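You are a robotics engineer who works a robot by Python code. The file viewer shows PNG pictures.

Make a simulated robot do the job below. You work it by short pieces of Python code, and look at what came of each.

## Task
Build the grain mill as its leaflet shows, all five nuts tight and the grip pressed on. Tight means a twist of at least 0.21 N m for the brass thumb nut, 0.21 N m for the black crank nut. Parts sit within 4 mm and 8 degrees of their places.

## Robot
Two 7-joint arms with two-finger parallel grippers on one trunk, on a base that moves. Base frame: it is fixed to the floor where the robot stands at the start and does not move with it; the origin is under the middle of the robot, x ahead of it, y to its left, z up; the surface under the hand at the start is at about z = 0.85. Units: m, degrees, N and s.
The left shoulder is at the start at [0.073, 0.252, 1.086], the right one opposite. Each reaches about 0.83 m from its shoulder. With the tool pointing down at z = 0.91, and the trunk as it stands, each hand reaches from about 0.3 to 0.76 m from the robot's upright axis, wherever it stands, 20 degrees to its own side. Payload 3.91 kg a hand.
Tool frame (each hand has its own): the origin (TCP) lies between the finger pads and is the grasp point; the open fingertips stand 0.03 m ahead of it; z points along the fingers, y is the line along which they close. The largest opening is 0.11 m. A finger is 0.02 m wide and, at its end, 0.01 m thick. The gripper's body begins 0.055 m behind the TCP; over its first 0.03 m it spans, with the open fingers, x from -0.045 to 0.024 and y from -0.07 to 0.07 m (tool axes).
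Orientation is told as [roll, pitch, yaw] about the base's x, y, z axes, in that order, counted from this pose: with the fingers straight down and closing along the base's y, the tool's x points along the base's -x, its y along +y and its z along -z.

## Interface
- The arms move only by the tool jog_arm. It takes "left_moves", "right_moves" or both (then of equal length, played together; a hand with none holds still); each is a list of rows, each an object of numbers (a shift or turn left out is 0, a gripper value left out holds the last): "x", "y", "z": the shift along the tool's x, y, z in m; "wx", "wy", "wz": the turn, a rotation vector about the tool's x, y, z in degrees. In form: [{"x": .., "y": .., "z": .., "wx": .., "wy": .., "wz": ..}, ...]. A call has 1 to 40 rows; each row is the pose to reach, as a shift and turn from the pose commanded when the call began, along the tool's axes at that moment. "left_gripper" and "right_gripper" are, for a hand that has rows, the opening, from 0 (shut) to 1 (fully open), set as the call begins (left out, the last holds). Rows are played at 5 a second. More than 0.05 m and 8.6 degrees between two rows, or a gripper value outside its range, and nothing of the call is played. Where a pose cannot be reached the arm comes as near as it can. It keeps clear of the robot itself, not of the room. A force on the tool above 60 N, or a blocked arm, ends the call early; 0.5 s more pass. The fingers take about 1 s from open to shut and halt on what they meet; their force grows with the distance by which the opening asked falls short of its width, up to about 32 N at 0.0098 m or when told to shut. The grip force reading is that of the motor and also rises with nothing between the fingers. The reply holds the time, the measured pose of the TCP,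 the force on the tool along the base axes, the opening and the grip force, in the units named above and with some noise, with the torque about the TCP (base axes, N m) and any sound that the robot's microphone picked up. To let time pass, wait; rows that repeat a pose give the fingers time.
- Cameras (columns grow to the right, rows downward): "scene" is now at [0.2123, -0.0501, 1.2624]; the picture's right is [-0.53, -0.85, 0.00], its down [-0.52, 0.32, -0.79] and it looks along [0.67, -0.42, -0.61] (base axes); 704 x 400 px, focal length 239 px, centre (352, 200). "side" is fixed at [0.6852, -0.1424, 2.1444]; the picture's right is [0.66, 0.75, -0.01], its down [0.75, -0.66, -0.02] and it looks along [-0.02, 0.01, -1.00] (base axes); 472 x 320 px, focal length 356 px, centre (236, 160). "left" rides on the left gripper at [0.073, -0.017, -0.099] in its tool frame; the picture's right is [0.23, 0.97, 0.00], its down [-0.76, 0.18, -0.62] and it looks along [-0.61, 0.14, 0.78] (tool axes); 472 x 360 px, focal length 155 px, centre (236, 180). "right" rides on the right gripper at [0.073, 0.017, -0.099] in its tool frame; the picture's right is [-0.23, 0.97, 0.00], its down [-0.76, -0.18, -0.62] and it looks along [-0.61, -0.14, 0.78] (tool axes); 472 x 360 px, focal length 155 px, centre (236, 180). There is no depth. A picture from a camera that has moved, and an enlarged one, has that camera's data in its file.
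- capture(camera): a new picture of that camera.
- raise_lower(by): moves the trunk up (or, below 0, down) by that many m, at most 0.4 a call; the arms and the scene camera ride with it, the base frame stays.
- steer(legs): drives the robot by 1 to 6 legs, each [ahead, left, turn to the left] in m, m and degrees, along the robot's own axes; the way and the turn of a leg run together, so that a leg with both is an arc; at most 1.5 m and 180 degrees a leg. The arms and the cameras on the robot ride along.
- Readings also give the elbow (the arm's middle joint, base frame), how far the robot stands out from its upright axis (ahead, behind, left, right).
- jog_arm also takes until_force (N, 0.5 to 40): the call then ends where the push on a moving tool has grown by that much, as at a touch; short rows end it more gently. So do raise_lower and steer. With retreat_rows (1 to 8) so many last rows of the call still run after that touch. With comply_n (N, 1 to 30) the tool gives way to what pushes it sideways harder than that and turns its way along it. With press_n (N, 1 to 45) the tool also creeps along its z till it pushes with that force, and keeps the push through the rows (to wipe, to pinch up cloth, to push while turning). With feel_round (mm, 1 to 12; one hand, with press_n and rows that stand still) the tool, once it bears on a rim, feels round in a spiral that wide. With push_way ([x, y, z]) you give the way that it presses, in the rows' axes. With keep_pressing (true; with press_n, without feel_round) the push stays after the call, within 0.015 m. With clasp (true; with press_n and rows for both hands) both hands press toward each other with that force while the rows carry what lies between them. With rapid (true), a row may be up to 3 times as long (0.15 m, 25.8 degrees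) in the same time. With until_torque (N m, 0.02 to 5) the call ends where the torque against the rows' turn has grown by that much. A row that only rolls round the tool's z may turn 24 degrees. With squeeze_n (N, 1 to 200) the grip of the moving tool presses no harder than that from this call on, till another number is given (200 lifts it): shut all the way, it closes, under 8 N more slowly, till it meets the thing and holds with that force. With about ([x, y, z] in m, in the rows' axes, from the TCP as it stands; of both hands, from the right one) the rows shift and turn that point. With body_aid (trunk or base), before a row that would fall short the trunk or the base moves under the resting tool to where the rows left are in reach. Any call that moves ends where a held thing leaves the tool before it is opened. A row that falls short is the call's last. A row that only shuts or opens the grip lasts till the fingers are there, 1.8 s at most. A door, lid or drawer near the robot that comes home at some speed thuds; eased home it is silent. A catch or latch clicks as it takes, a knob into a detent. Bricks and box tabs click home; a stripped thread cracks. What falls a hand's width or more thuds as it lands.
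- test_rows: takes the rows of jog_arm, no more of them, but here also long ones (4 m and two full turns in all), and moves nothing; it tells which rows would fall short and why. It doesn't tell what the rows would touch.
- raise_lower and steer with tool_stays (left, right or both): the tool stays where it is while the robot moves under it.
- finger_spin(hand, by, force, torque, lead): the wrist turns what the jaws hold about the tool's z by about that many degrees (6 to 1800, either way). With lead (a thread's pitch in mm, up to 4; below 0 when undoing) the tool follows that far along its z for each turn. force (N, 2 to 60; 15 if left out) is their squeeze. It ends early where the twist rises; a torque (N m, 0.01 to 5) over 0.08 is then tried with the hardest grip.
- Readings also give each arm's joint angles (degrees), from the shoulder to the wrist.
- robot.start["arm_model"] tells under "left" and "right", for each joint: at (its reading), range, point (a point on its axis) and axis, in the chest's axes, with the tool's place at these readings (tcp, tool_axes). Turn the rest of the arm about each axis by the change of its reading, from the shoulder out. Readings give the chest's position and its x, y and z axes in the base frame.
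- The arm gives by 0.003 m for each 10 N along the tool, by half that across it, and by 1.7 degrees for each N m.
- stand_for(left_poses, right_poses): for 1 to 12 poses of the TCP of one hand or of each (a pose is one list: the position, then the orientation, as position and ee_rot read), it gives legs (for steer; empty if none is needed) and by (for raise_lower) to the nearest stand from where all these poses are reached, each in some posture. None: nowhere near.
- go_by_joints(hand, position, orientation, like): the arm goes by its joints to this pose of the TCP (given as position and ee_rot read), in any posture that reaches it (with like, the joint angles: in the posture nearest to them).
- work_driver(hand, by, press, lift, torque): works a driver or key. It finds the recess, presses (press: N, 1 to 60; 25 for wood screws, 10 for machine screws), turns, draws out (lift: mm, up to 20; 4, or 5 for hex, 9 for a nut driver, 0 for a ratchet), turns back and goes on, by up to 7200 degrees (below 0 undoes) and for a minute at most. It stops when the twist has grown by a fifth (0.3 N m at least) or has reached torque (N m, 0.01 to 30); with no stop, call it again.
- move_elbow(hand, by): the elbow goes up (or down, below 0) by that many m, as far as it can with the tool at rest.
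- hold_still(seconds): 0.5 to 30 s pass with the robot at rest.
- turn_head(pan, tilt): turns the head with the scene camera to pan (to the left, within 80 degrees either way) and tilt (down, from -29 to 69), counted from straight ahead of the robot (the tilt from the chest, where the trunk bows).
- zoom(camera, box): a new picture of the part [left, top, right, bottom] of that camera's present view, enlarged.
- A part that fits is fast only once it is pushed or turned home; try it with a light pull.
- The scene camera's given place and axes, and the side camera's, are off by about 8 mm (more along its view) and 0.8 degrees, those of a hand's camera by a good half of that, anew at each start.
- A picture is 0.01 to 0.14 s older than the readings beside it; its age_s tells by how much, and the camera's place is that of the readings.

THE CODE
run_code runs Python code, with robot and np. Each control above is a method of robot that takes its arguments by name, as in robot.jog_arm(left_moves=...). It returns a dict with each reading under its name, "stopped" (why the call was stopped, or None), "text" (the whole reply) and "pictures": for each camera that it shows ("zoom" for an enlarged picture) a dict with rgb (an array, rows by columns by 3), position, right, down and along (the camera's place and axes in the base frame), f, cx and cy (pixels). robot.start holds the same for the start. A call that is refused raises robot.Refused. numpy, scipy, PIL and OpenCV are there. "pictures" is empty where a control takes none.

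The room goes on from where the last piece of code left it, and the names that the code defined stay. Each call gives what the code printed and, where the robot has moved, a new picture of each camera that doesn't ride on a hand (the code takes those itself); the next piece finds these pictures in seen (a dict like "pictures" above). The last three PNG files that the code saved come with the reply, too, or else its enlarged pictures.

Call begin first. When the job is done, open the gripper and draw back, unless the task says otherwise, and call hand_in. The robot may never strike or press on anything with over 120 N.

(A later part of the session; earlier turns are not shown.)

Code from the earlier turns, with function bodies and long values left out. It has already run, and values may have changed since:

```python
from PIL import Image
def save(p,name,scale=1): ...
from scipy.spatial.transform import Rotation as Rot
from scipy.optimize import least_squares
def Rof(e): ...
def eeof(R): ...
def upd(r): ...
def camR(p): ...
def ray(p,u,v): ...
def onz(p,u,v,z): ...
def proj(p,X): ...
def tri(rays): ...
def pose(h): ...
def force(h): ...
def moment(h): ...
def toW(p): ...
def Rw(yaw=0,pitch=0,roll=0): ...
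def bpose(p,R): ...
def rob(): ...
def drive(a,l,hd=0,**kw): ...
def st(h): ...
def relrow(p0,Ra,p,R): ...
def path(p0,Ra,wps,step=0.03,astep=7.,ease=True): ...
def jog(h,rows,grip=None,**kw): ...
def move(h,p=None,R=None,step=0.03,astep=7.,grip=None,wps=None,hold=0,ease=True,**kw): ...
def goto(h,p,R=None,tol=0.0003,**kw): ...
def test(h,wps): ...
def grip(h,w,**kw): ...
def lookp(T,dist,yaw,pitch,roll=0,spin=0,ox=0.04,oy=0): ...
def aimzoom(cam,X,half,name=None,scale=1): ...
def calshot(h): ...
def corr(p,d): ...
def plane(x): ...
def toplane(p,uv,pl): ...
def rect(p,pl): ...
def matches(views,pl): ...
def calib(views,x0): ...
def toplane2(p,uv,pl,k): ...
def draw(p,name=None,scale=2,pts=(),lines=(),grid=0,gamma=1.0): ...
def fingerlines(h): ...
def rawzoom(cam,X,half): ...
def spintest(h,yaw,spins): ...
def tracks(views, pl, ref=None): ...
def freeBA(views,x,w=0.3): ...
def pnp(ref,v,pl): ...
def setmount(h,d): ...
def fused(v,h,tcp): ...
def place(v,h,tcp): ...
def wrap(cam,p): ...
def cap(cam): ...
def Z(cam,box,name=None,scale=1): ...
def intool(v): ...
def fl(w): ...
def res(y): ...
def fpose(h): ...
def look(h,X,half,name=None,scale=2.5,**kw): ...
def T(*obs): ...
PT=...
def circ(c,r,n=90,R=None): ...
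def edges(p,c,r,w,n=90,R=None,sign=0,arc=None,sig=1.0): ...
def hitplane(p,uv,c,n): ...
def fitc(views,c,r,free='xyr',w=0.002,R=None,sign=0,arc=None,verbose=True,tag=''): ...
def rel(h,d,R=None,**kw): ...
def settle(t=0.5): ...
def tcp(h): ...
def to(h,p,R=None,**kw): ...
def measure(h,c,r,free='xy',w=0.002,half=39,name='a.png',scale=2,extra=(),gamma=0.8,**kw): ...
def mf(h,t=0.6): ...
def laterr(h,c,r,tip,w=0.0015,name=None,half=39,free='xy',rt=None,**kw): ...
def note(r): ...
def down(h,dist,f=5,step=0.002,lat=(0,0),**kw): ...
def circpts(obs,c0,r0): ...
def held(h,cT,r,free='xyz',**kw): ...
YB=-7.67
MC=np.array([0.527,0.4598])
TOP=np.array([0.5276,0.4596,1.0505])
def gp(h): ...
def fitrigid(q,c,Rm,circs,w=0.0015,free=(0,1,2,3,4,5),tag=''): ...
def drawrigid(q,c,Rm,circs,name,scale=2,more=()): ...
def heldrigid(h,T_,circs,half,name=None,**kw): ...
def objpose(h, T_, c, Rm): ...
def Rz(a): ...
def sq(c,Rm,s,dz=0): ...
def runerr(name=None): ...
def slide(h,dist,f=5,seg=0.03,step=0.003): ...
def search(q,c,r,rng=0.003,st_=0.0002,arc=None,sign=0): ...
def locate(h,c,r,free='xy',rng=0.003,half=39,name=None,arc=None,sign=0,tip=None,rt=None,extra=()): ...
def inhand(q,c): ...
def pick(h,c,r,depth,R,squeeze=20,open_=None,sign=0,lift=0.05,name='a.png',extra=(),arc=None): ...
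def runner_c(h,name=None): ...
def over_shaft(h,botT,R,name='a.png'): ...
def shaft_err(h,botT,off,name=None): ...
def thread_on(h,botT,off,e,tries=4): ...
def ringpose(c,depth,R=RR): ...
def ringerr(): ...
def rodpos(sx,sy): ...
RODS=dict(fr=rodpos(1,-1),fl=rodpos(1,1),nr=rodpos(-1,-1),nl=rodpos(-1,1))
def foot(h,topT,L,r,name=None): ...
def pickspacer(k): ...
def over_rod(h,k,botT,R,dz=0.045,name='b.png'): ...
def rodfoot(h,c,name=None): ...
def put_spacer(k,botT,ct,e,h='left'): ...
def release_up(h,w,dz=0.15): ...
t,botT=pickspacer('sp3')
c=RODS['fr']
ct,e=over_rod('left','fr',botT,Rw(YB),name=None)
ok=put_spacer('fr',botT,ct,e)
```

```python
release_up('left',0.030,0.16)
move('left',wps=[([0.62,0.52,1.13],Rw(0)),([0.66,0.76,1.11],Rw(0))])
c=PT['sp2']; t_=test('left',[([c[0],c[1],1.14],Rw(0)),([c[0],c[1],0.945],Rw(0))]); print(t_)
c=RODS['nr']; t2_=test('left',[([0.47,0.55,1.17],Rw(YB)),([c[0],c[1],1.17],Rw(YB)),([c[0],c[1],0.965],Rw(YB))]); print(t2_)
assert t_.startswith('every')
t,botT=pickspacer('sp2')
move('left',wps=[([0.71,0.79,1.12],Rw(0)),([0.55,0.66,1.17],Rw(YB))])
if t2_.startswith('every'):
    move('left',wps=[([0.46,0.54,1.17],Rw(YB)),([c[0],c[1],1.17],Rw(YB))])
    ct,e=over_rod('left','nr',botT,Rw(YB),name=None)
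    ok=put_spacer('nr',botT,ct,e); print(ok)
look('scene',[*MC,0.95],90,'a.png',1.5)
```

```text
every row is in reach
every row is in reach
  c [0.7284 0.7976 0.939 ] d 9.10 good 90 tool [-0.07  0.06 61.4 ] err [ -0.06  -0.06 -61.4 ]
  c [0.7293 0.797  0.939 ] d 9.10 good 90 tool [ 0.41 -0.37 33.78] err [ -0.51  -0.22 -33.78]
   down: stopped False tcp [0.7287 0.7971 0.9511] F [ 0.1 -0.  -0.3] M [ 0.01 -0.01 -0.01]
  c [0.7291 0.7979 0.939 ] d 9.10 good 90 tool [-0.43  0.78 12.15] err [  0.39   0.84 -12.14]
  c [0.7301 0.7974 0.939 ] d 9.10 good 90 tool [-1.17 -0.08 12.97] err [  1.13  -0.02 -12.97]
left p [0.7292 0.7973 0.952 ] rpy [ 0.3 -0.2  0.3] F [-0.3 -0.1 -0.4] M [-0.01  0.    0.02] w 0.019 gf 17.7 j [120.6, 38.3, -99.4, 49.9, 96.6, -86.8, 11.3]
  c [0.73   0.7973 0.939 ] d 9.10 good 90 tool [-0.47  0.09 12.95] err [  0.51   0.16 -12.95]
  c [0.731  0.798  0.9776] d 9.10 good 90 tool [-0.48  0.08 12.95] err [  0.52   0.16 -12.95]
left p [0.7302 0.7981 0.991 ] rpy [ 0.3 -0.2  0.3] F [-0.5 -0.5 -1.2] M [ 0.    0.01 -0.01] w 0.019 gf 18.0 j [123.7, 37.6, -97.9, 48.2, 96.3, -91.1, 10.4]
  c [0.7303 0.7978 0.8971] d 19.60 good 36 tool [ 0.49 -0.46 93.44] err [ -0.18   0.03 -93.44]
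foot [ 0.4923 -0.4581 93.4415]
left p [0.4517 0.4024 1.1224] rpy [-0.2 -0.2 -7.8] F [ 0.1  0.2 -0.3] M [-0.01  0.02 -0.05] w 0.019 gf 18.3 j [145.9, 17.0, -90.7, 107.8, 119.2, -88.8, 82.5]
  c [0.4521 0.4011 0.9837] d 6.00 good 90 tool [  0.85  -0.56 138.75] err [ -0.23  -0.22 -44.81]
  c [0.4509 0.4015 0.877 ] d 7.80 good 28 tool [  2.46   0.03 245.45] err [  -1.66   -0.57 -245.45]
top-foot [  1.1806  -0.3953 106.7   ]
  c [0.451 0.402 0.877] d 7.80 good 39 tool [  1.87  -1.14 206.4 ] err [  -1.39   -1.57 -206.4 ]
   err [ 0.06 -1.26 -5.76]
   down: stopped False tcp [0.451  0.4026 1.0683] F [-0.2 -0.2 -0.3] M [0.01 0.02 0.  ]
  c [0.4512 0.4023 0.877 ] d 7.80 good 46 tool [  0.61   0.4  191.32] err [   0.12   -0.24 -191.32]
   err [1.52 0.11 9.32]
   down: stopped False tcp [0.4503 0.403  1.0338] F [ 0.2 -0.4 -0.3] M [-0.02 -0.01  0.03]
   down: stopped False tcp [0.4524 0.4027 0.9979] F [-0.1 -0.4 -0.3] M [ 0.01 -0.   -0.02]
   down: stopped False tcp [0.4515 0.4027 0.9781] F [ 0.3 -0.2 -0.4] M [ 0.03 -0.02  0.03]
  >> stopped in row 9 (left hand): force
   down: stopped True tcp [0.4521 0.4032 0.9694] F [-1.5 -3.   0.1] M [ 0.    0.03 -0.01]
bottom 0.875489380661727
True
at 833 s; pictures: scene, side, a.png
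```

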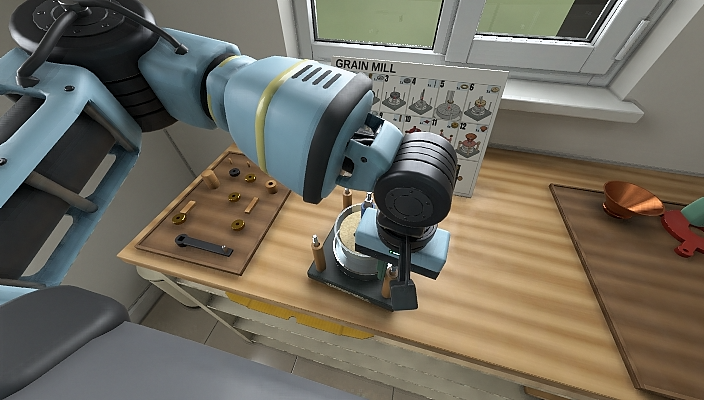

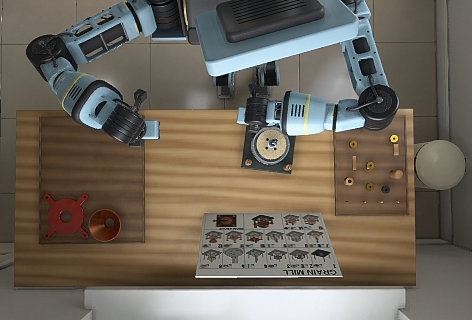

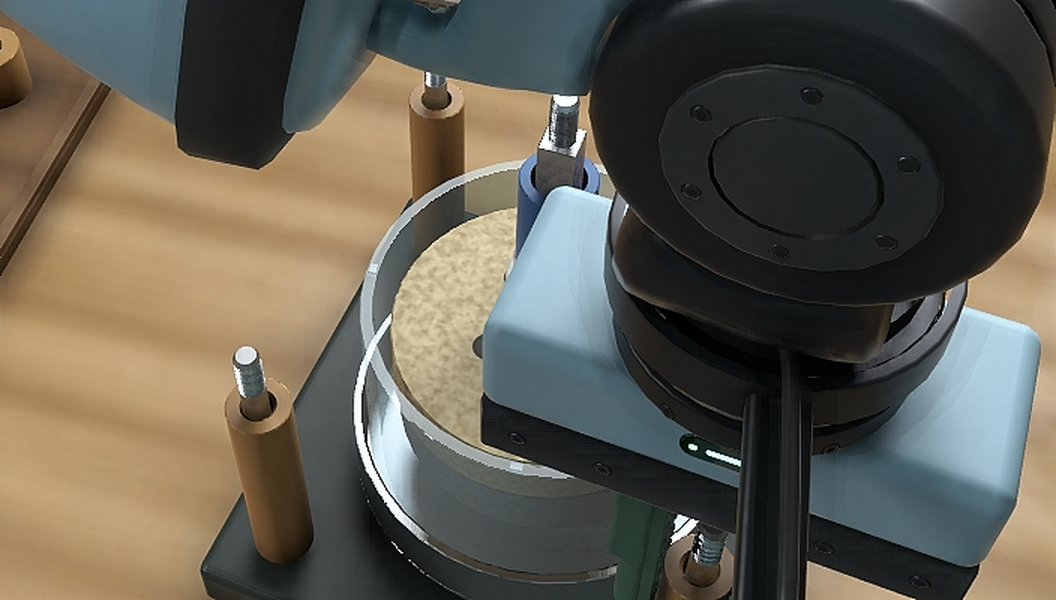

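```python
release_up('left',0.030,0.18)
move('left',wps=[([0.46,0.54,1.15],Rw(YB)),([0.50,0.64,1.15],Rw(-10))])
look('scene',[*MC,0.95],90,'b.png',1.5)
drive(0.085,-0.10); upd(robot.turn_head(pan=-15,tilt=42))
PC=np.array([0.7733,-0.2695,0.8683]); RP=Rw(-135); g=PC-RP[:,0]*0.0745
print(test('right',[([0.66,-0.33,1.1],Rw(-70)),(g+[0,0,0.12],RP),(g+[0,0,0.02],RP)]))
move('right',wps=[([0.66,-0.33,1.1],Rw(-70)),(g+[0,0,0.12],RP)],grip=0.034/0.11); to('right',g+[0,0,0.075],RP,step=0.015); settle(); st('right')
q=cap('right'); q=Z('right',[90,0,420,252])
PLC=[((sx*0.0679,sy*0.0679,0),0.00445) for sx in(1,-1) for sy in(1,-1)]+[((0,0,0),0.02175),((0,0,0),0.064)]
c,Rm=fitrigid(q,PC,np.eye(3),PLC,w=0.002,free=(0,1,5),tag='plate'); drawrigid(q,c,Rm,PLC,'a.png',2.5)
```

```text
drive None [ 0.0853 -0.1043  0.1   ]
every row is in reach
right p [ 0.7194 -0.3237  0.9453] rpy [   0.1    0.4 -134.9] F [ 0.3  0.8 -0.4] M [0.   0.01 0.  ] w 0.034 gf 0.0 j [120.9, 28.4, -102.0, 66.4, -82.1, 82.8, -7.9]
plate c [ 0.7729 -0.2692  0.8683] rpy [0.   0.   0.41] n 311 med 0.12
at 853 s; pictures: scene, side, b.png, a.png
```

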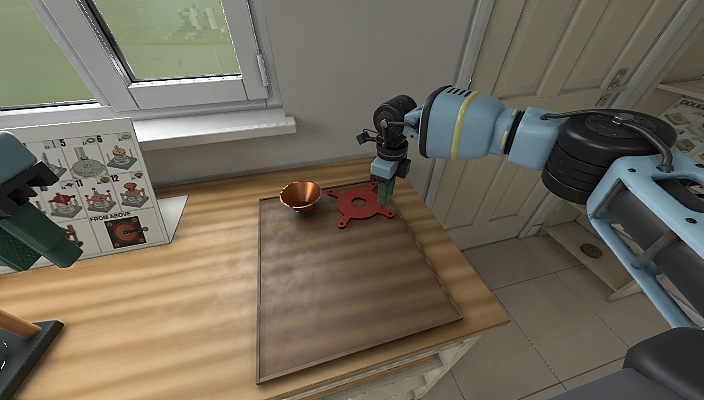

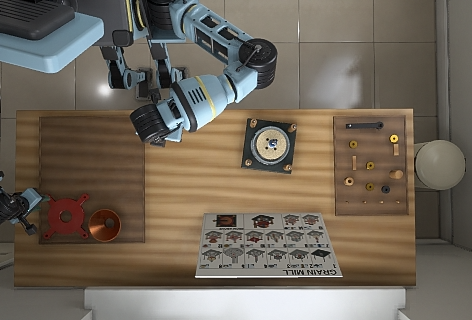

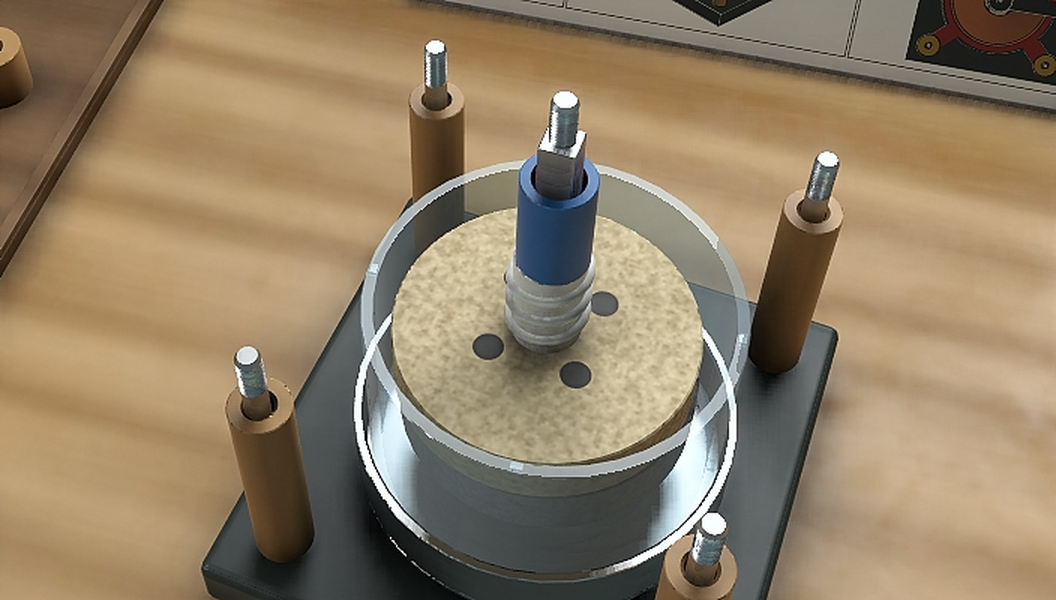

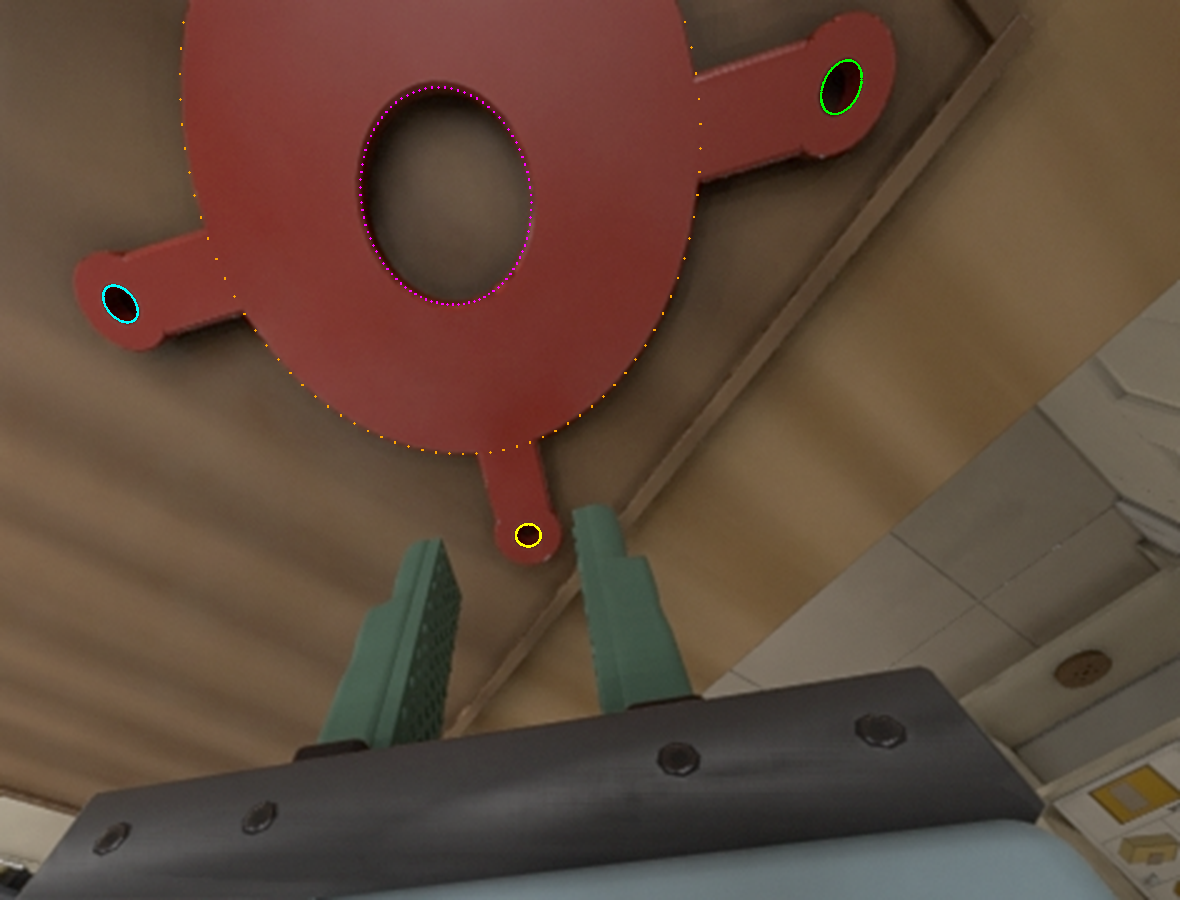

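```python
PLC=[((sx*0.0679,sy*0.0679,0),0.00445) for sx,sy in((1,-1),(-1,1),(-1,-1))]+[((0,0,0),0.02175),((0,0,0),0.064)]
def platefit(c,Rm,free=(0,1,5),name=None,w=0.0015,tag='plate'):
    q=Z('right',[75,0,405,252]); c,Rm=fitrigid(q,c,Rm,PLC,w=w,free=free,tag=tag)
    if name: drawrigid(q,c,Rm,PLC,name,2.5)
    return c,Rm,q
RP=Rw(-135+0.4)
d=c-RP[:,0]*0.0755+[0,0,0.034]-q['tcp'][0]; rel('right',d,RP,step=0.01,grip=0.03/0.11); settle()
c,Rm,q=platefit(c,Rm); d=c-RP[:,0]*0.0755-q['tcp'][0]; print(d*1000)
if np.abs(d[:2]).max()>0.001:
    rel('right',[d[0]*.8,d[1]*.8,0]); settle(); c,Rm,q=platefit(c,Rm); d=c-RP[:,0]*0.0755-q['tcp'][0]; print(d*1000)
r,p,F=down('right',0.018,3,step=0.001,lat=d[:2]*0.6); print('tips',p[2]-0.03)
c,Rm,q=platefit(c,Rm,name='a.png'); print(inhand(q,c)*1000)
```

```text
plate c [ 0.7729 -0.2693  0.8683] rpy [0.   0.   0.43] n 302 med 0.12
[  0.3591   0.0552 -33.514 ]
  >> stopped in row 16 (right hand): force
   down: stopped True tcp [ 0.7199 -0.3208  0.8881] F [-0.1 -0.2  0.2] M [-0.03 -0.01  0.02]
tips 0.8580710216904304
plate c [ 0.7738 -0.2685  0.8683] rpy [0.   0.   0.38] n 282 med 0.16
[75.2471  1.2749 19.227 ]
at 860 s; pictures: scene, side, a.png
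```

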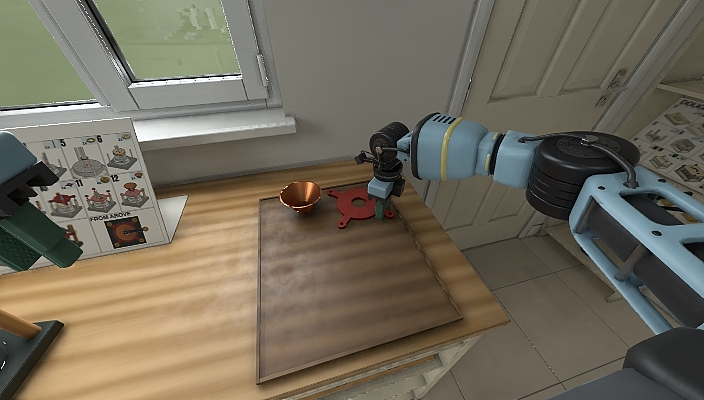

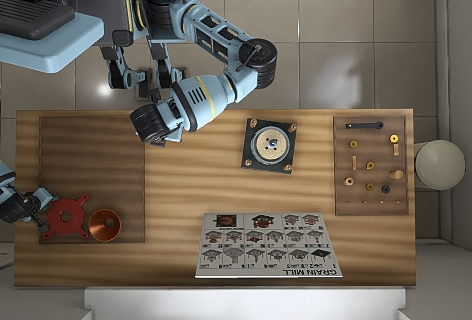

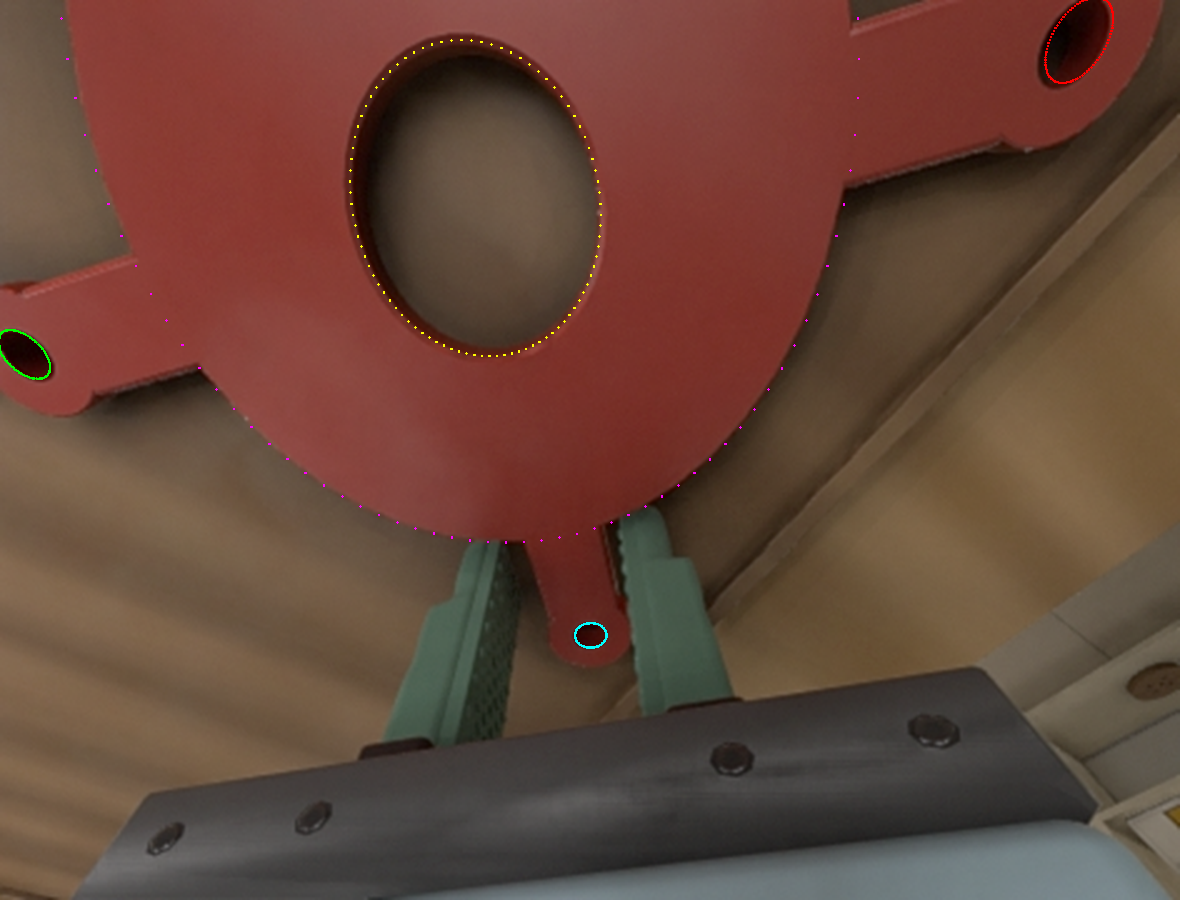

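```python
def platefit(c,Rm,free=(0,1,5),name=None,w=0.0015,tag='plate'):
    q=Z('right',[60,0,420,274]); c,Rm=fitrigid(q,c,Rm,PLC,w=w,free=free,tag=tag)
    if name: drawrigid(q,c,Rm,PLC,name,2.5)
    return c,Rm,q
A6=(0,1,2,3,4,5)
c,Rm,q=platefit(c,Rm,A6,tag='before')
grip('right',0,squeeze_n=200); print(mf('right')); st('right')
c,Rm,q=platefit(c,Rm,A6,tag='gripped',w=0.0025); p,R=q['tcp']; plT=(R.T@(c-p),R.T@Rm); plT0=plT
def plate_held(name=None,w=0.002):
    global plT
    p,R=tcp('right'); c,Rm,q=platefit(p+R@plT[0],R@plT[1],A6,name,w,tag='held'); p,R=q['tcp']; plT=(R.T@(c-p),R.T@Rm)
    print('   in tool',plT[0]*1000,'turn in hand',Rot.from_matrix(plT[1]@plT0[1].T).as_rotvec(degrees=True)); return c,Rm,q
rel('right',[0,0,0.015],step=0.003); print(mf('right',1.0)); st('right')
plate_held('a.png'); settle(4); plate_held();
```

```text
before c [ 0.7735 -0.2685  0.8669] rpy [-0.09  0.72  0.38] n 294 med 0.06
[ 0.3072 -0.2761  0.1   ]
right p [ 0.7203 -0.3198  0.8875] rpy [   0.    -0.2 -134.9] F [ 0.6 -0.4 -0.1] M [ 0.01 -0.01  0.  ] w 0.0199 gf 32.1 j [115.5, 26.6, -103.0, 63.6, -84.4, 78.5, -8.5]
gripped c [ 0.7731 -0.2679  0.867 ] rpy [-0.05  0.82  0.06] n 301 med 0.11
[ 0.2896 -0.119  -4.04  ]
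right p [ 0.7207 -0.3224  0.9027] rpy [   0.    -0.2 -134.8] F [-0.1  0.3 -3.5] M [-0.19  0.23  0.02] w 0.0199 gf 32.0 j [116.8, 27.2, -102.5, 64.5, -84.0, 79.8, -8.3]
held c [ 0.7728 -0.2698  0.8819] rpy [-0.05  0.58  0.24] n 299 med 0.10
   in tool [75.19    0.0306 20.6202] turn in hand [-0.169   0.103  -0.0777]
held c [ 0.7728 -0.2698  0.882 ] rpy [0.   0.5  0.21] n 299 med 0.12
   in tool [75.1905  0.0356 20.5908] turn in hand [-0.1925  0.1946 -0.0424]
at 868 s; pictures: scene, side, a.png
```

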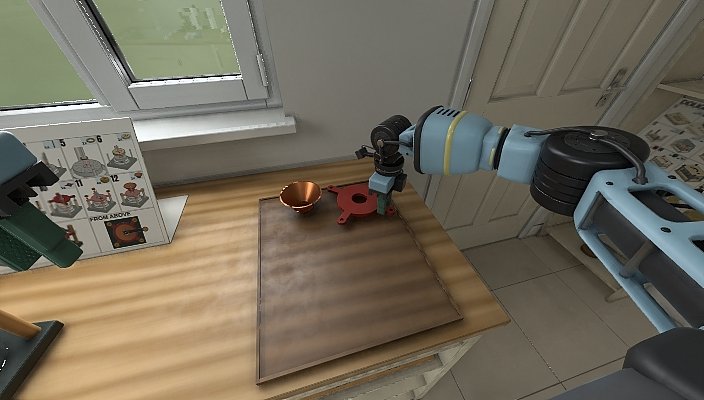

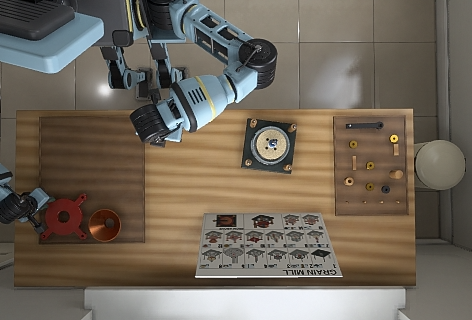

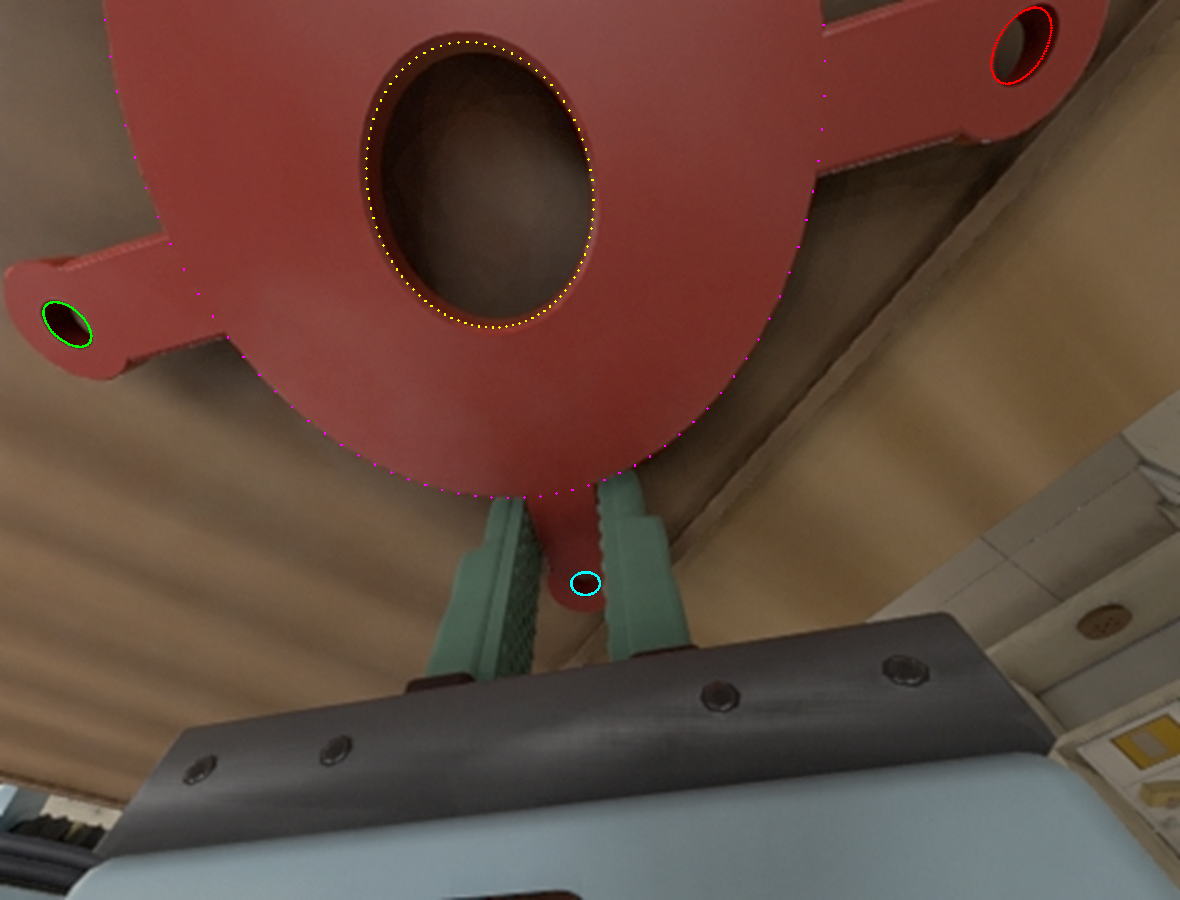

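```python
Rg=Rw(-134.9,-0.2)
def plate_T():  # level as at the grip, yaw and place from the fit
    yaw=Rot.from_matrix(Rg@plT[1]).as_euler('xyz',degrees=True)[2]; return (plT[0],Rg.T@Rz(yaw))
PT_=plate_T()
move('right',wps=[objpose('right',PT_,[0.773,-0.27,0.98],Rz(0.2)),objpose('right',PT_,[0.58,-0.27,1.09],Rz(YB))],step=0.018); st('right'); plate_held()
drive(0.075,0.54); upd(robot.turn_head(pan=-10,tilt=48)); plate_held()
ws=[objpose('right',PT_,[*MC,z],Rz(YB+a)) for z,a in((1.09,15),(1.02,15),(1.02,0),(0.968,0))]
print(test('right',ws))
to('right',*ws[0],step=0.015); settle(); st('right'); plate_held()
q=Z('right',[60,0,420,274]); draw(q,'a.png',2.5,lines=[circ(c,0.003) for c in RODS.values()]+[circ(TOP,0.003)],gamma=0.8)
```

```text
right p [ 0.5204 -0.314   1.1107] rpy [   0.1   -0.3 -142.9] F [ 0.   0.3 -3.7] M [-0.18  0.23  0.02] w 0.0199 gf 31.8 j [141.8, 47.9, -94.2, 113.2, -68.0, 97.4, 29.0]
held c [ 0.5798 -0.2699  1.0897] rpy [-0.16  0.12 -7.77] n 305 med 0.16
   in tool [75.2887  0.0463 20.8943] turn in hand [-0.3924  0.4125 -0.079 ]
drive None [ 0.0792  0.5434 -0.4   ]
held c [0.5693 0.3715 1.0888] rpy [-0.01  0.42 -8.2 ] n 294 med 0.12
   in tool [75.2676  0.0614 20.7136] turn in hand [-0.1345  0.3203 -0.0589]
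every row is in reach
right p [0.4797 0.4008 1.1104] rpy [   0.1   -0.4 -127.7] F [ 0.3 -0.2 -4.2] M [-0.25  0.19 -0.02] w 0.0199 gf 31.6 j [140.4, 38.0, -90.1, 115.8, -65.8, 95.3, 26.3]
held c [0.5261 0.4607 1.0898] rpy [-0.42  0.51  7.31] n 295 med 0.12
   in tool [75.381  -0.0491 20.9671] turn in hand [-0.4464  0.064  -0.0775]
at 883 s; pictures: scene, side, a.png
```

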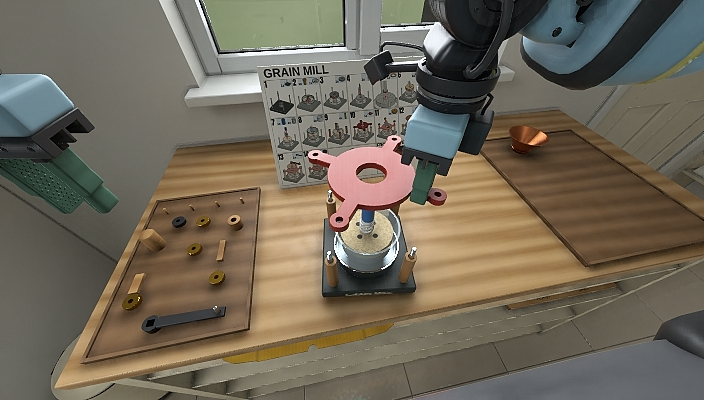

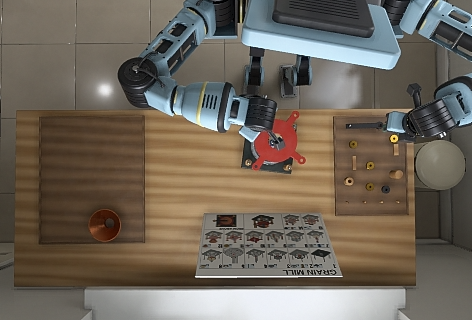

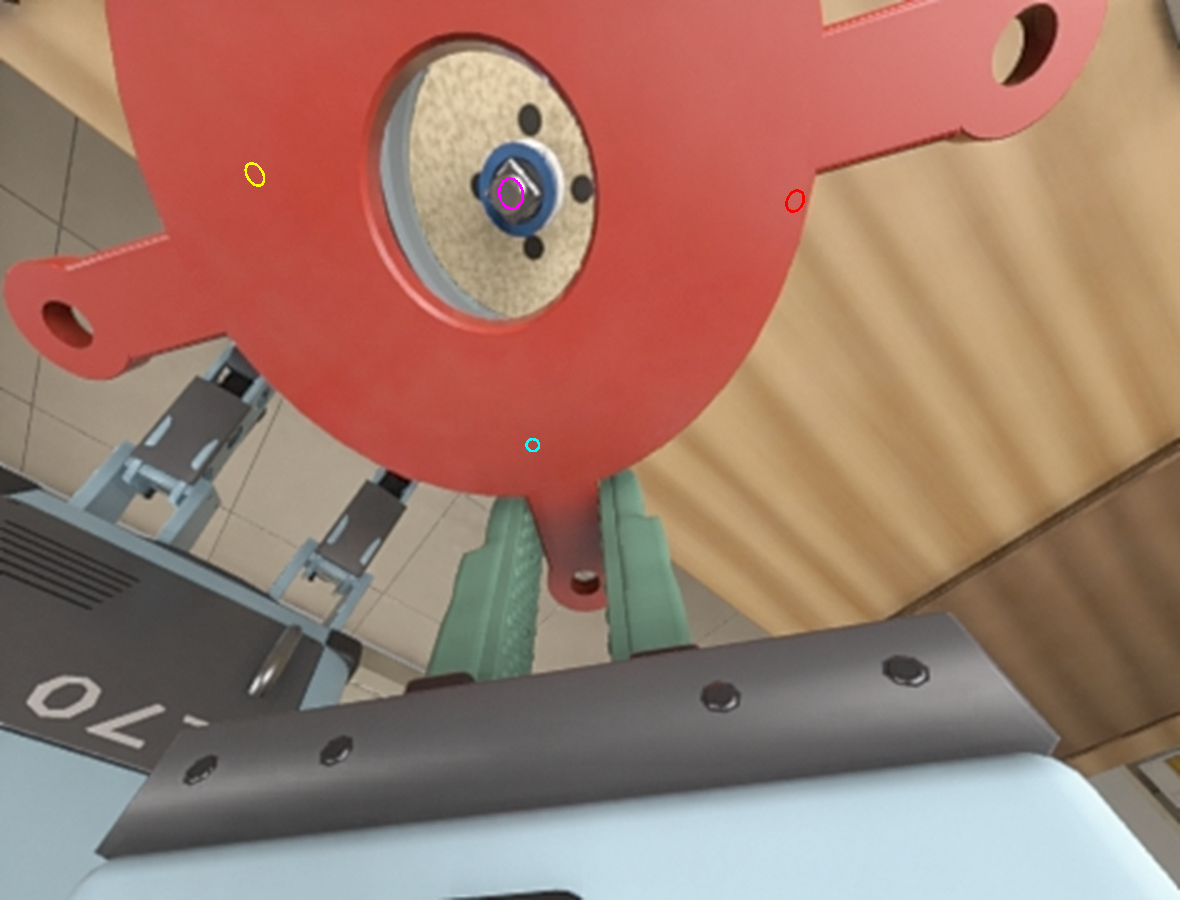

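```python
to('right',*objpose('right',PT_,[*MC,1.008],Rz(YB+12)),step=0.008); settle(); st('right'); c,Rm,q=plate_held()
meas={}
for k in('fr','nl'):
    meas[k],_,e,qq=locate('right',RODS[k],0.003,half=25); meas[k+'q']=qq
ct,_,e,qs=locate('right',TOP,0.003,half=25)
hol={}
for k,o in(('fr',(1,-1)),('nl',(-1,1)),('nr',(-1,-1))):
    h0=c+Rm@[o[0]*0.0679,o[1]*0.0679,0]; hol[k],r_,e,hol[k+'q']=locate('right',h0,0.00445,'xyr',rng=0.0012,half=25)
ims=[draw(meas[k+'q'],None,1,lines=[circ(meas[k],0.003)]) for k in('fr','nl')]+[draw(qs,None,1,lines=[circ(ct,0.003)])]+[draw(hol[k+'q'],None,1,lines=[circ(hol[k],0.00445)]) for k in('fr','nl','nr')]
ims=[np.array(i) for i in ims]; Image.fromarray(np.vstack([np.hstack(ims[:3]),np.hstack(ims[3:])])).save('a.png')
for nm,D in(('rods',meas),('holes',hol)):
    v=D['fr']-D['nl']; print(nm,'mid',(D['fr']+D['nl'])/2,'len',np.linalg.norm(v),'yaw',np.degrees(np.arctan2(v[1],v[0]))+45)
print('shaft',ct,'plate',c)
```

```text
right p [0.481  0.4026 1.029 ] rpy [  -0.3   -0.3 -130.8] F [ 0.3 -0.4 -3.9] M [-0.24  0.21 -0.04] w 0.0198 gf 32.5 j [132.3, 38.8, -95.2, 121.0, -76.1, 88.0, 31.9]
held c [0.5307 0.4598 1.0056] rpy [0.39 4.54 3.91] n 277 med 0.16
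   in tool [75.9717  0.5778 23.4833] turn in hand [ 2.6907 -2.3692  0.2891]
  c [0.5861 0.3828 0.9837] d 6.00 good 90 tool [53.93 92.94 45.06] err [105.3  -19.87 -45.75]
  c [0.4679 0.5373 0.9837] d 6.00 good 90 tool [ 93.75 -97.43  45.83] err [-12.85 134.63 -45.75]
  c [0.5297 0.4578 1.0505] d 6.00 good 49 tool [ 73.63   0.94 -21.37] err [48.94 55.15 21.05]
  c [0.6039 0.396  0.9998] d 9.92 good 90 tool [75.49 97.7  28.84] err [123.1   -6.65 -29.65]
  c [0.4577 0.5224 1.0115] d 9.05 good 19 tool [ 75.67 -95.61  18.13] err [-23.1  119.74 -17.98]
  c [0.4677 0.3874 1.0106] d 9.21 good 60 tool [-19.96   0.15  18.98] err [-13.05 -15.21 -18.89]
rods mid [0.527  0.46   0.9837] len 0.19449309562695244 yaw -7.59356510091397
holes mid [0.5308 0.4592 1.0056] len 0.19360490641786635 yaw 4.155886887097736
shaft [0.5297 0.4578 1.0505] plate [0.5307 0.4598 1.0056]
at 886 s; pictures: scene, side, a.png
```

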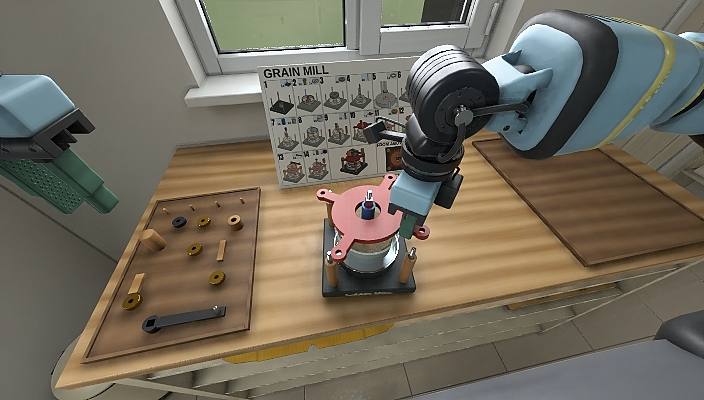

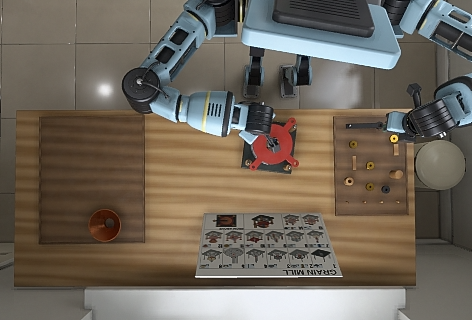

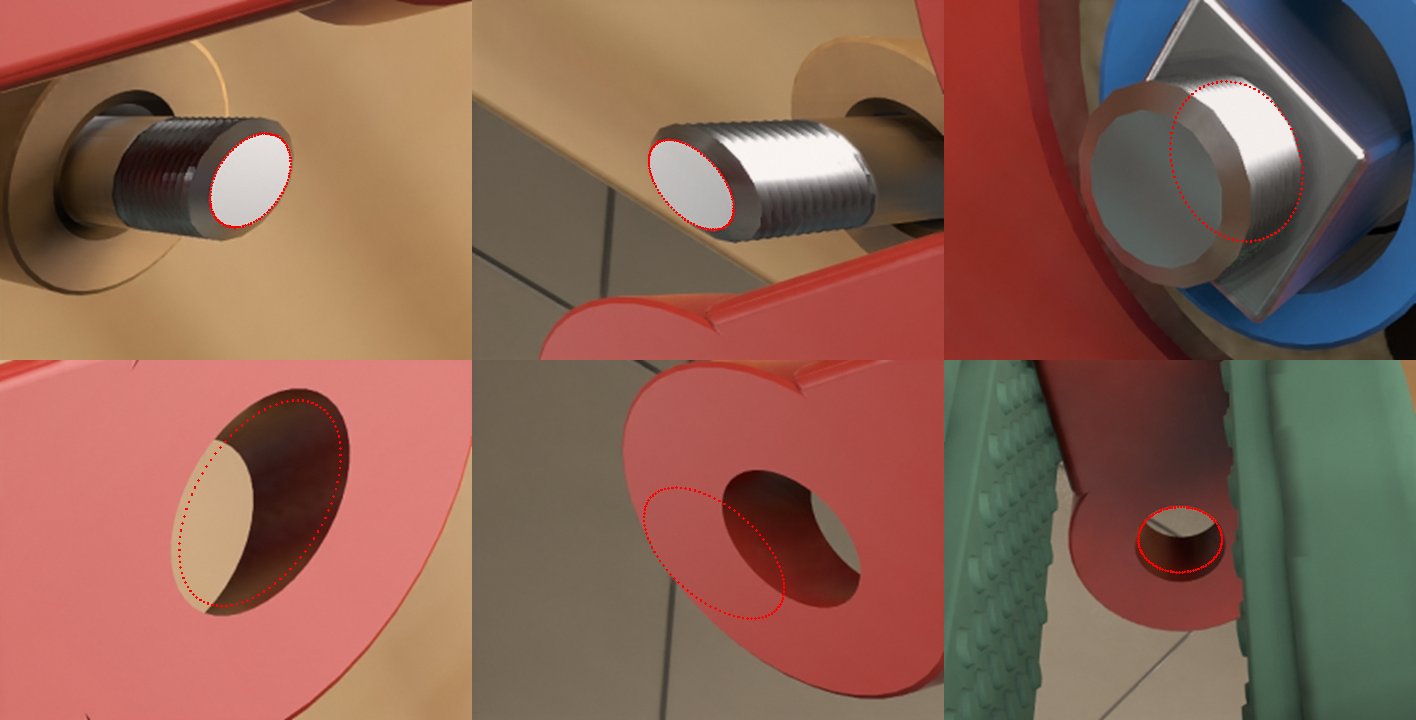

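```python
def pair(qa,ca,qb,cb,L=0.192):
    # two level points, known distance: solve common z
    oa,ob=qa['position'],qb['position']
    f=lambda z:(oa+(ca-oa)*(z-oa[2])/(ca[2]-oa[2]),ob+(cb-ob)*(z-ob[2])/(cb[2]-ob[2]))
    z=least_squares(lambda z:[np.linalg.norm(f(z[0])[0]-f(z[0])[1])-L],[ca[2]],x_scale=0.001).x[0]; a,b=f(z); v=a-b
    return (a+b)/2,np.degrees(np.arctan2(v[1],v[0]))+45
rm,ry=pair(meas['frq'],meas['fr'],meas['nlq'],meas['nl']); print('rods',rm,ry)
ct,_=fitc(qs,onz(qs,213,190,1.0505),0.003,'xy',w=0.0005); ct2,_=fitc(qs,ct,0.003,'xyz',w=0.0005)
plT=PT_
def holes():
    p,R=tcp('right'); c=p+R@PT_[0]; Rm=R@PT_[1]; o_={}
    for k,o in(('fr',(1,-1)),('nl',(-1,1)),('nr',(-1,-1))):
        h0=c+Rm@[o[0]*0.0679,o[1]*0.0679,0]; o_[k],r_,e,o_[k+'q']=locate('right',h0,0.00448,'xyr',rng=0.0015,half=25,sign=0)
    return o_
hol=holes(); hm,hy=pair(hol['frq'],hol['fr'],hol['nlq'],hol['nl']); print('holes',hm,hy)
ims=[np.array(draw(hol[k+'q'],None,1,lines=[circ(hol[k],0.00448)])) for k in('fr','nl','nr')]; Image.fromarray(np.hstack(ims)).save('a.png')
p,R=qs['tcp']; print(R.T@(hm-p)*1000,eeof(R))
```

```text
rods [0.5272 0.4598 0.9856] -7.5935651009139775
 c [0.5265 0.4603 1.0505] d 6.00 n 90 in 1.00 med 0.01
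 c [0.5266 0.4602 1.0507] d 6.00 n 90 in 1.00 med 0.02
  c [0.6002 0.3991 1.0081] d 9.31 good 90 tool [75.44 92.82 20.61] err [119.42  -3.5  -21.39]
  c [0.4556 0.5234 1.009 ] d 9.49 good 21 tool [ 75.09 -97.88  20.6 ] err [-25.21 120.79 -20.44]
  c [0.4666 0.3865 1.0086] d 9.23 good 59 tool [-21.36  -0.13  20.93] err [-14.18 -16.09 -20.84]
holes [0.5275 0.4616 1.0078] 4.3256401266553866
[75.2695 -3.0258 21.3348] [  -0.285    -0.2484 -130.7765]
at 886 s; pictures: a.png
```

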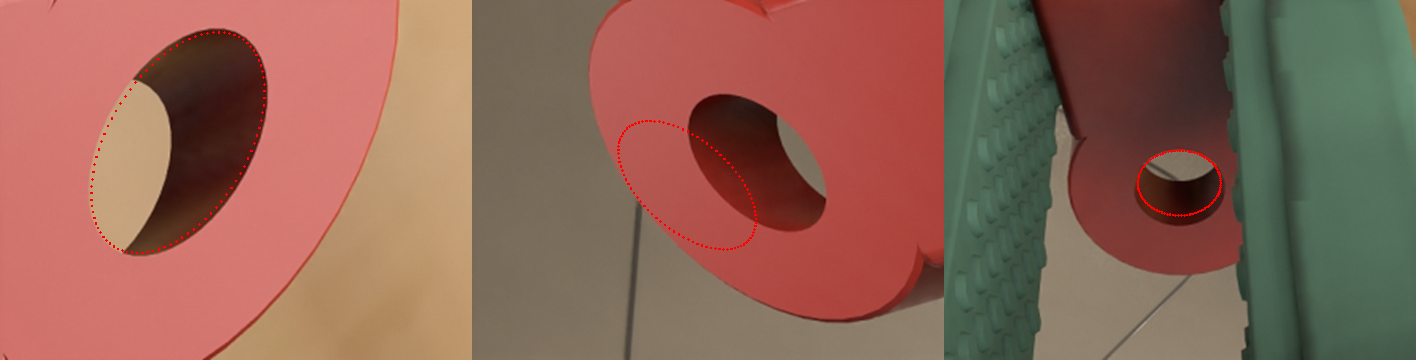

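```python
HO={'fr':np.array([1,-1,0])*0.0679,'nl':np.array([-1,1,0])*0.0679,'nr':np.array([-1,-1,0])*0.0679}
def fitholes(Q,c,Rm,px=None):
    def P(x): return c+x[:3],Rot.from_rotvec(x[3:]).as_matrix()@Rm
    x=np.zeros(6)
    if px:
        x=least_squares(lambda x:np.r_[np.concatenate([proj(Q[k],P(x)[0]+P(x)[1]@HO[k])-px[k] for k in px]),x[3:]*30],x,x_scale=0.001).x
    for ww in(0.0012,0.0007,0.0004):
        cc,Rr=P(x); E={k:edges(Q[k],cc+Rr@HO[k],0.00448,ww,R=Rr) for k in HO}
        def res(x):
            cc,Rr=P(x); return np.concatenate([(np.linalg.norm(hitplane(Q[k],E[k],cc+Rr@HO[k],Rr[:,2])-(cc+Rr@HO[k]),axis=1)-0.00448)*1000 for k in HO])
        s=least_squares(res,x,loss='cauchy',f_scale=0.1,x_scale=0.001); x=s.x
    cc,Rr=P(x); print('plate',cc,Rot.from_matrix(Rr).as_euler('xyz',degrees=True).round(2),'med',np.median(abs(s.fun)).round(3)); return cc,Rr
Q={k:hol[k+'q'] for k in HO}; p,R=Q['fr']['tcp']
c,Rm=fitholes(Q,p+R@PT_[0],R@PT_[1],{'fr':[180,142],'nl':[285,163],'nr':[236,187]})
plT=(R.T@(c-p),R.T@Rm); print(plT[0]*1000,Rot.from_matrix(plT[1]@PT_[1].T).as_rotvec(degrees=True))
def showholes(Q,c,Rm,name): Image.fromarray(np.hstack([np.array(draw(Q[k],None,1,lines=[circ(c+Rm@HO[k],0.00448,R=Rm)])) for k in HO])).save(name)
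showholes(Q,c,Rm,'a.png'); print(mf('right',1),moment('right'))
look('scene',[*MC,0.98],110,'b.png',2)
```

```text
plate [0.5299 0.4599 1.0037] [-2.61  2.97  4.29] med 0.135
[75.5905 -0.0883 25.473 ] [-0.0321 -3.9003 -0.1277]
[-0.1262 -0.0835 -4.06  ] [-0.2264  0.2139 -0.01  ]
at 887 s; pictures: scene, side, a.png, b.png
```

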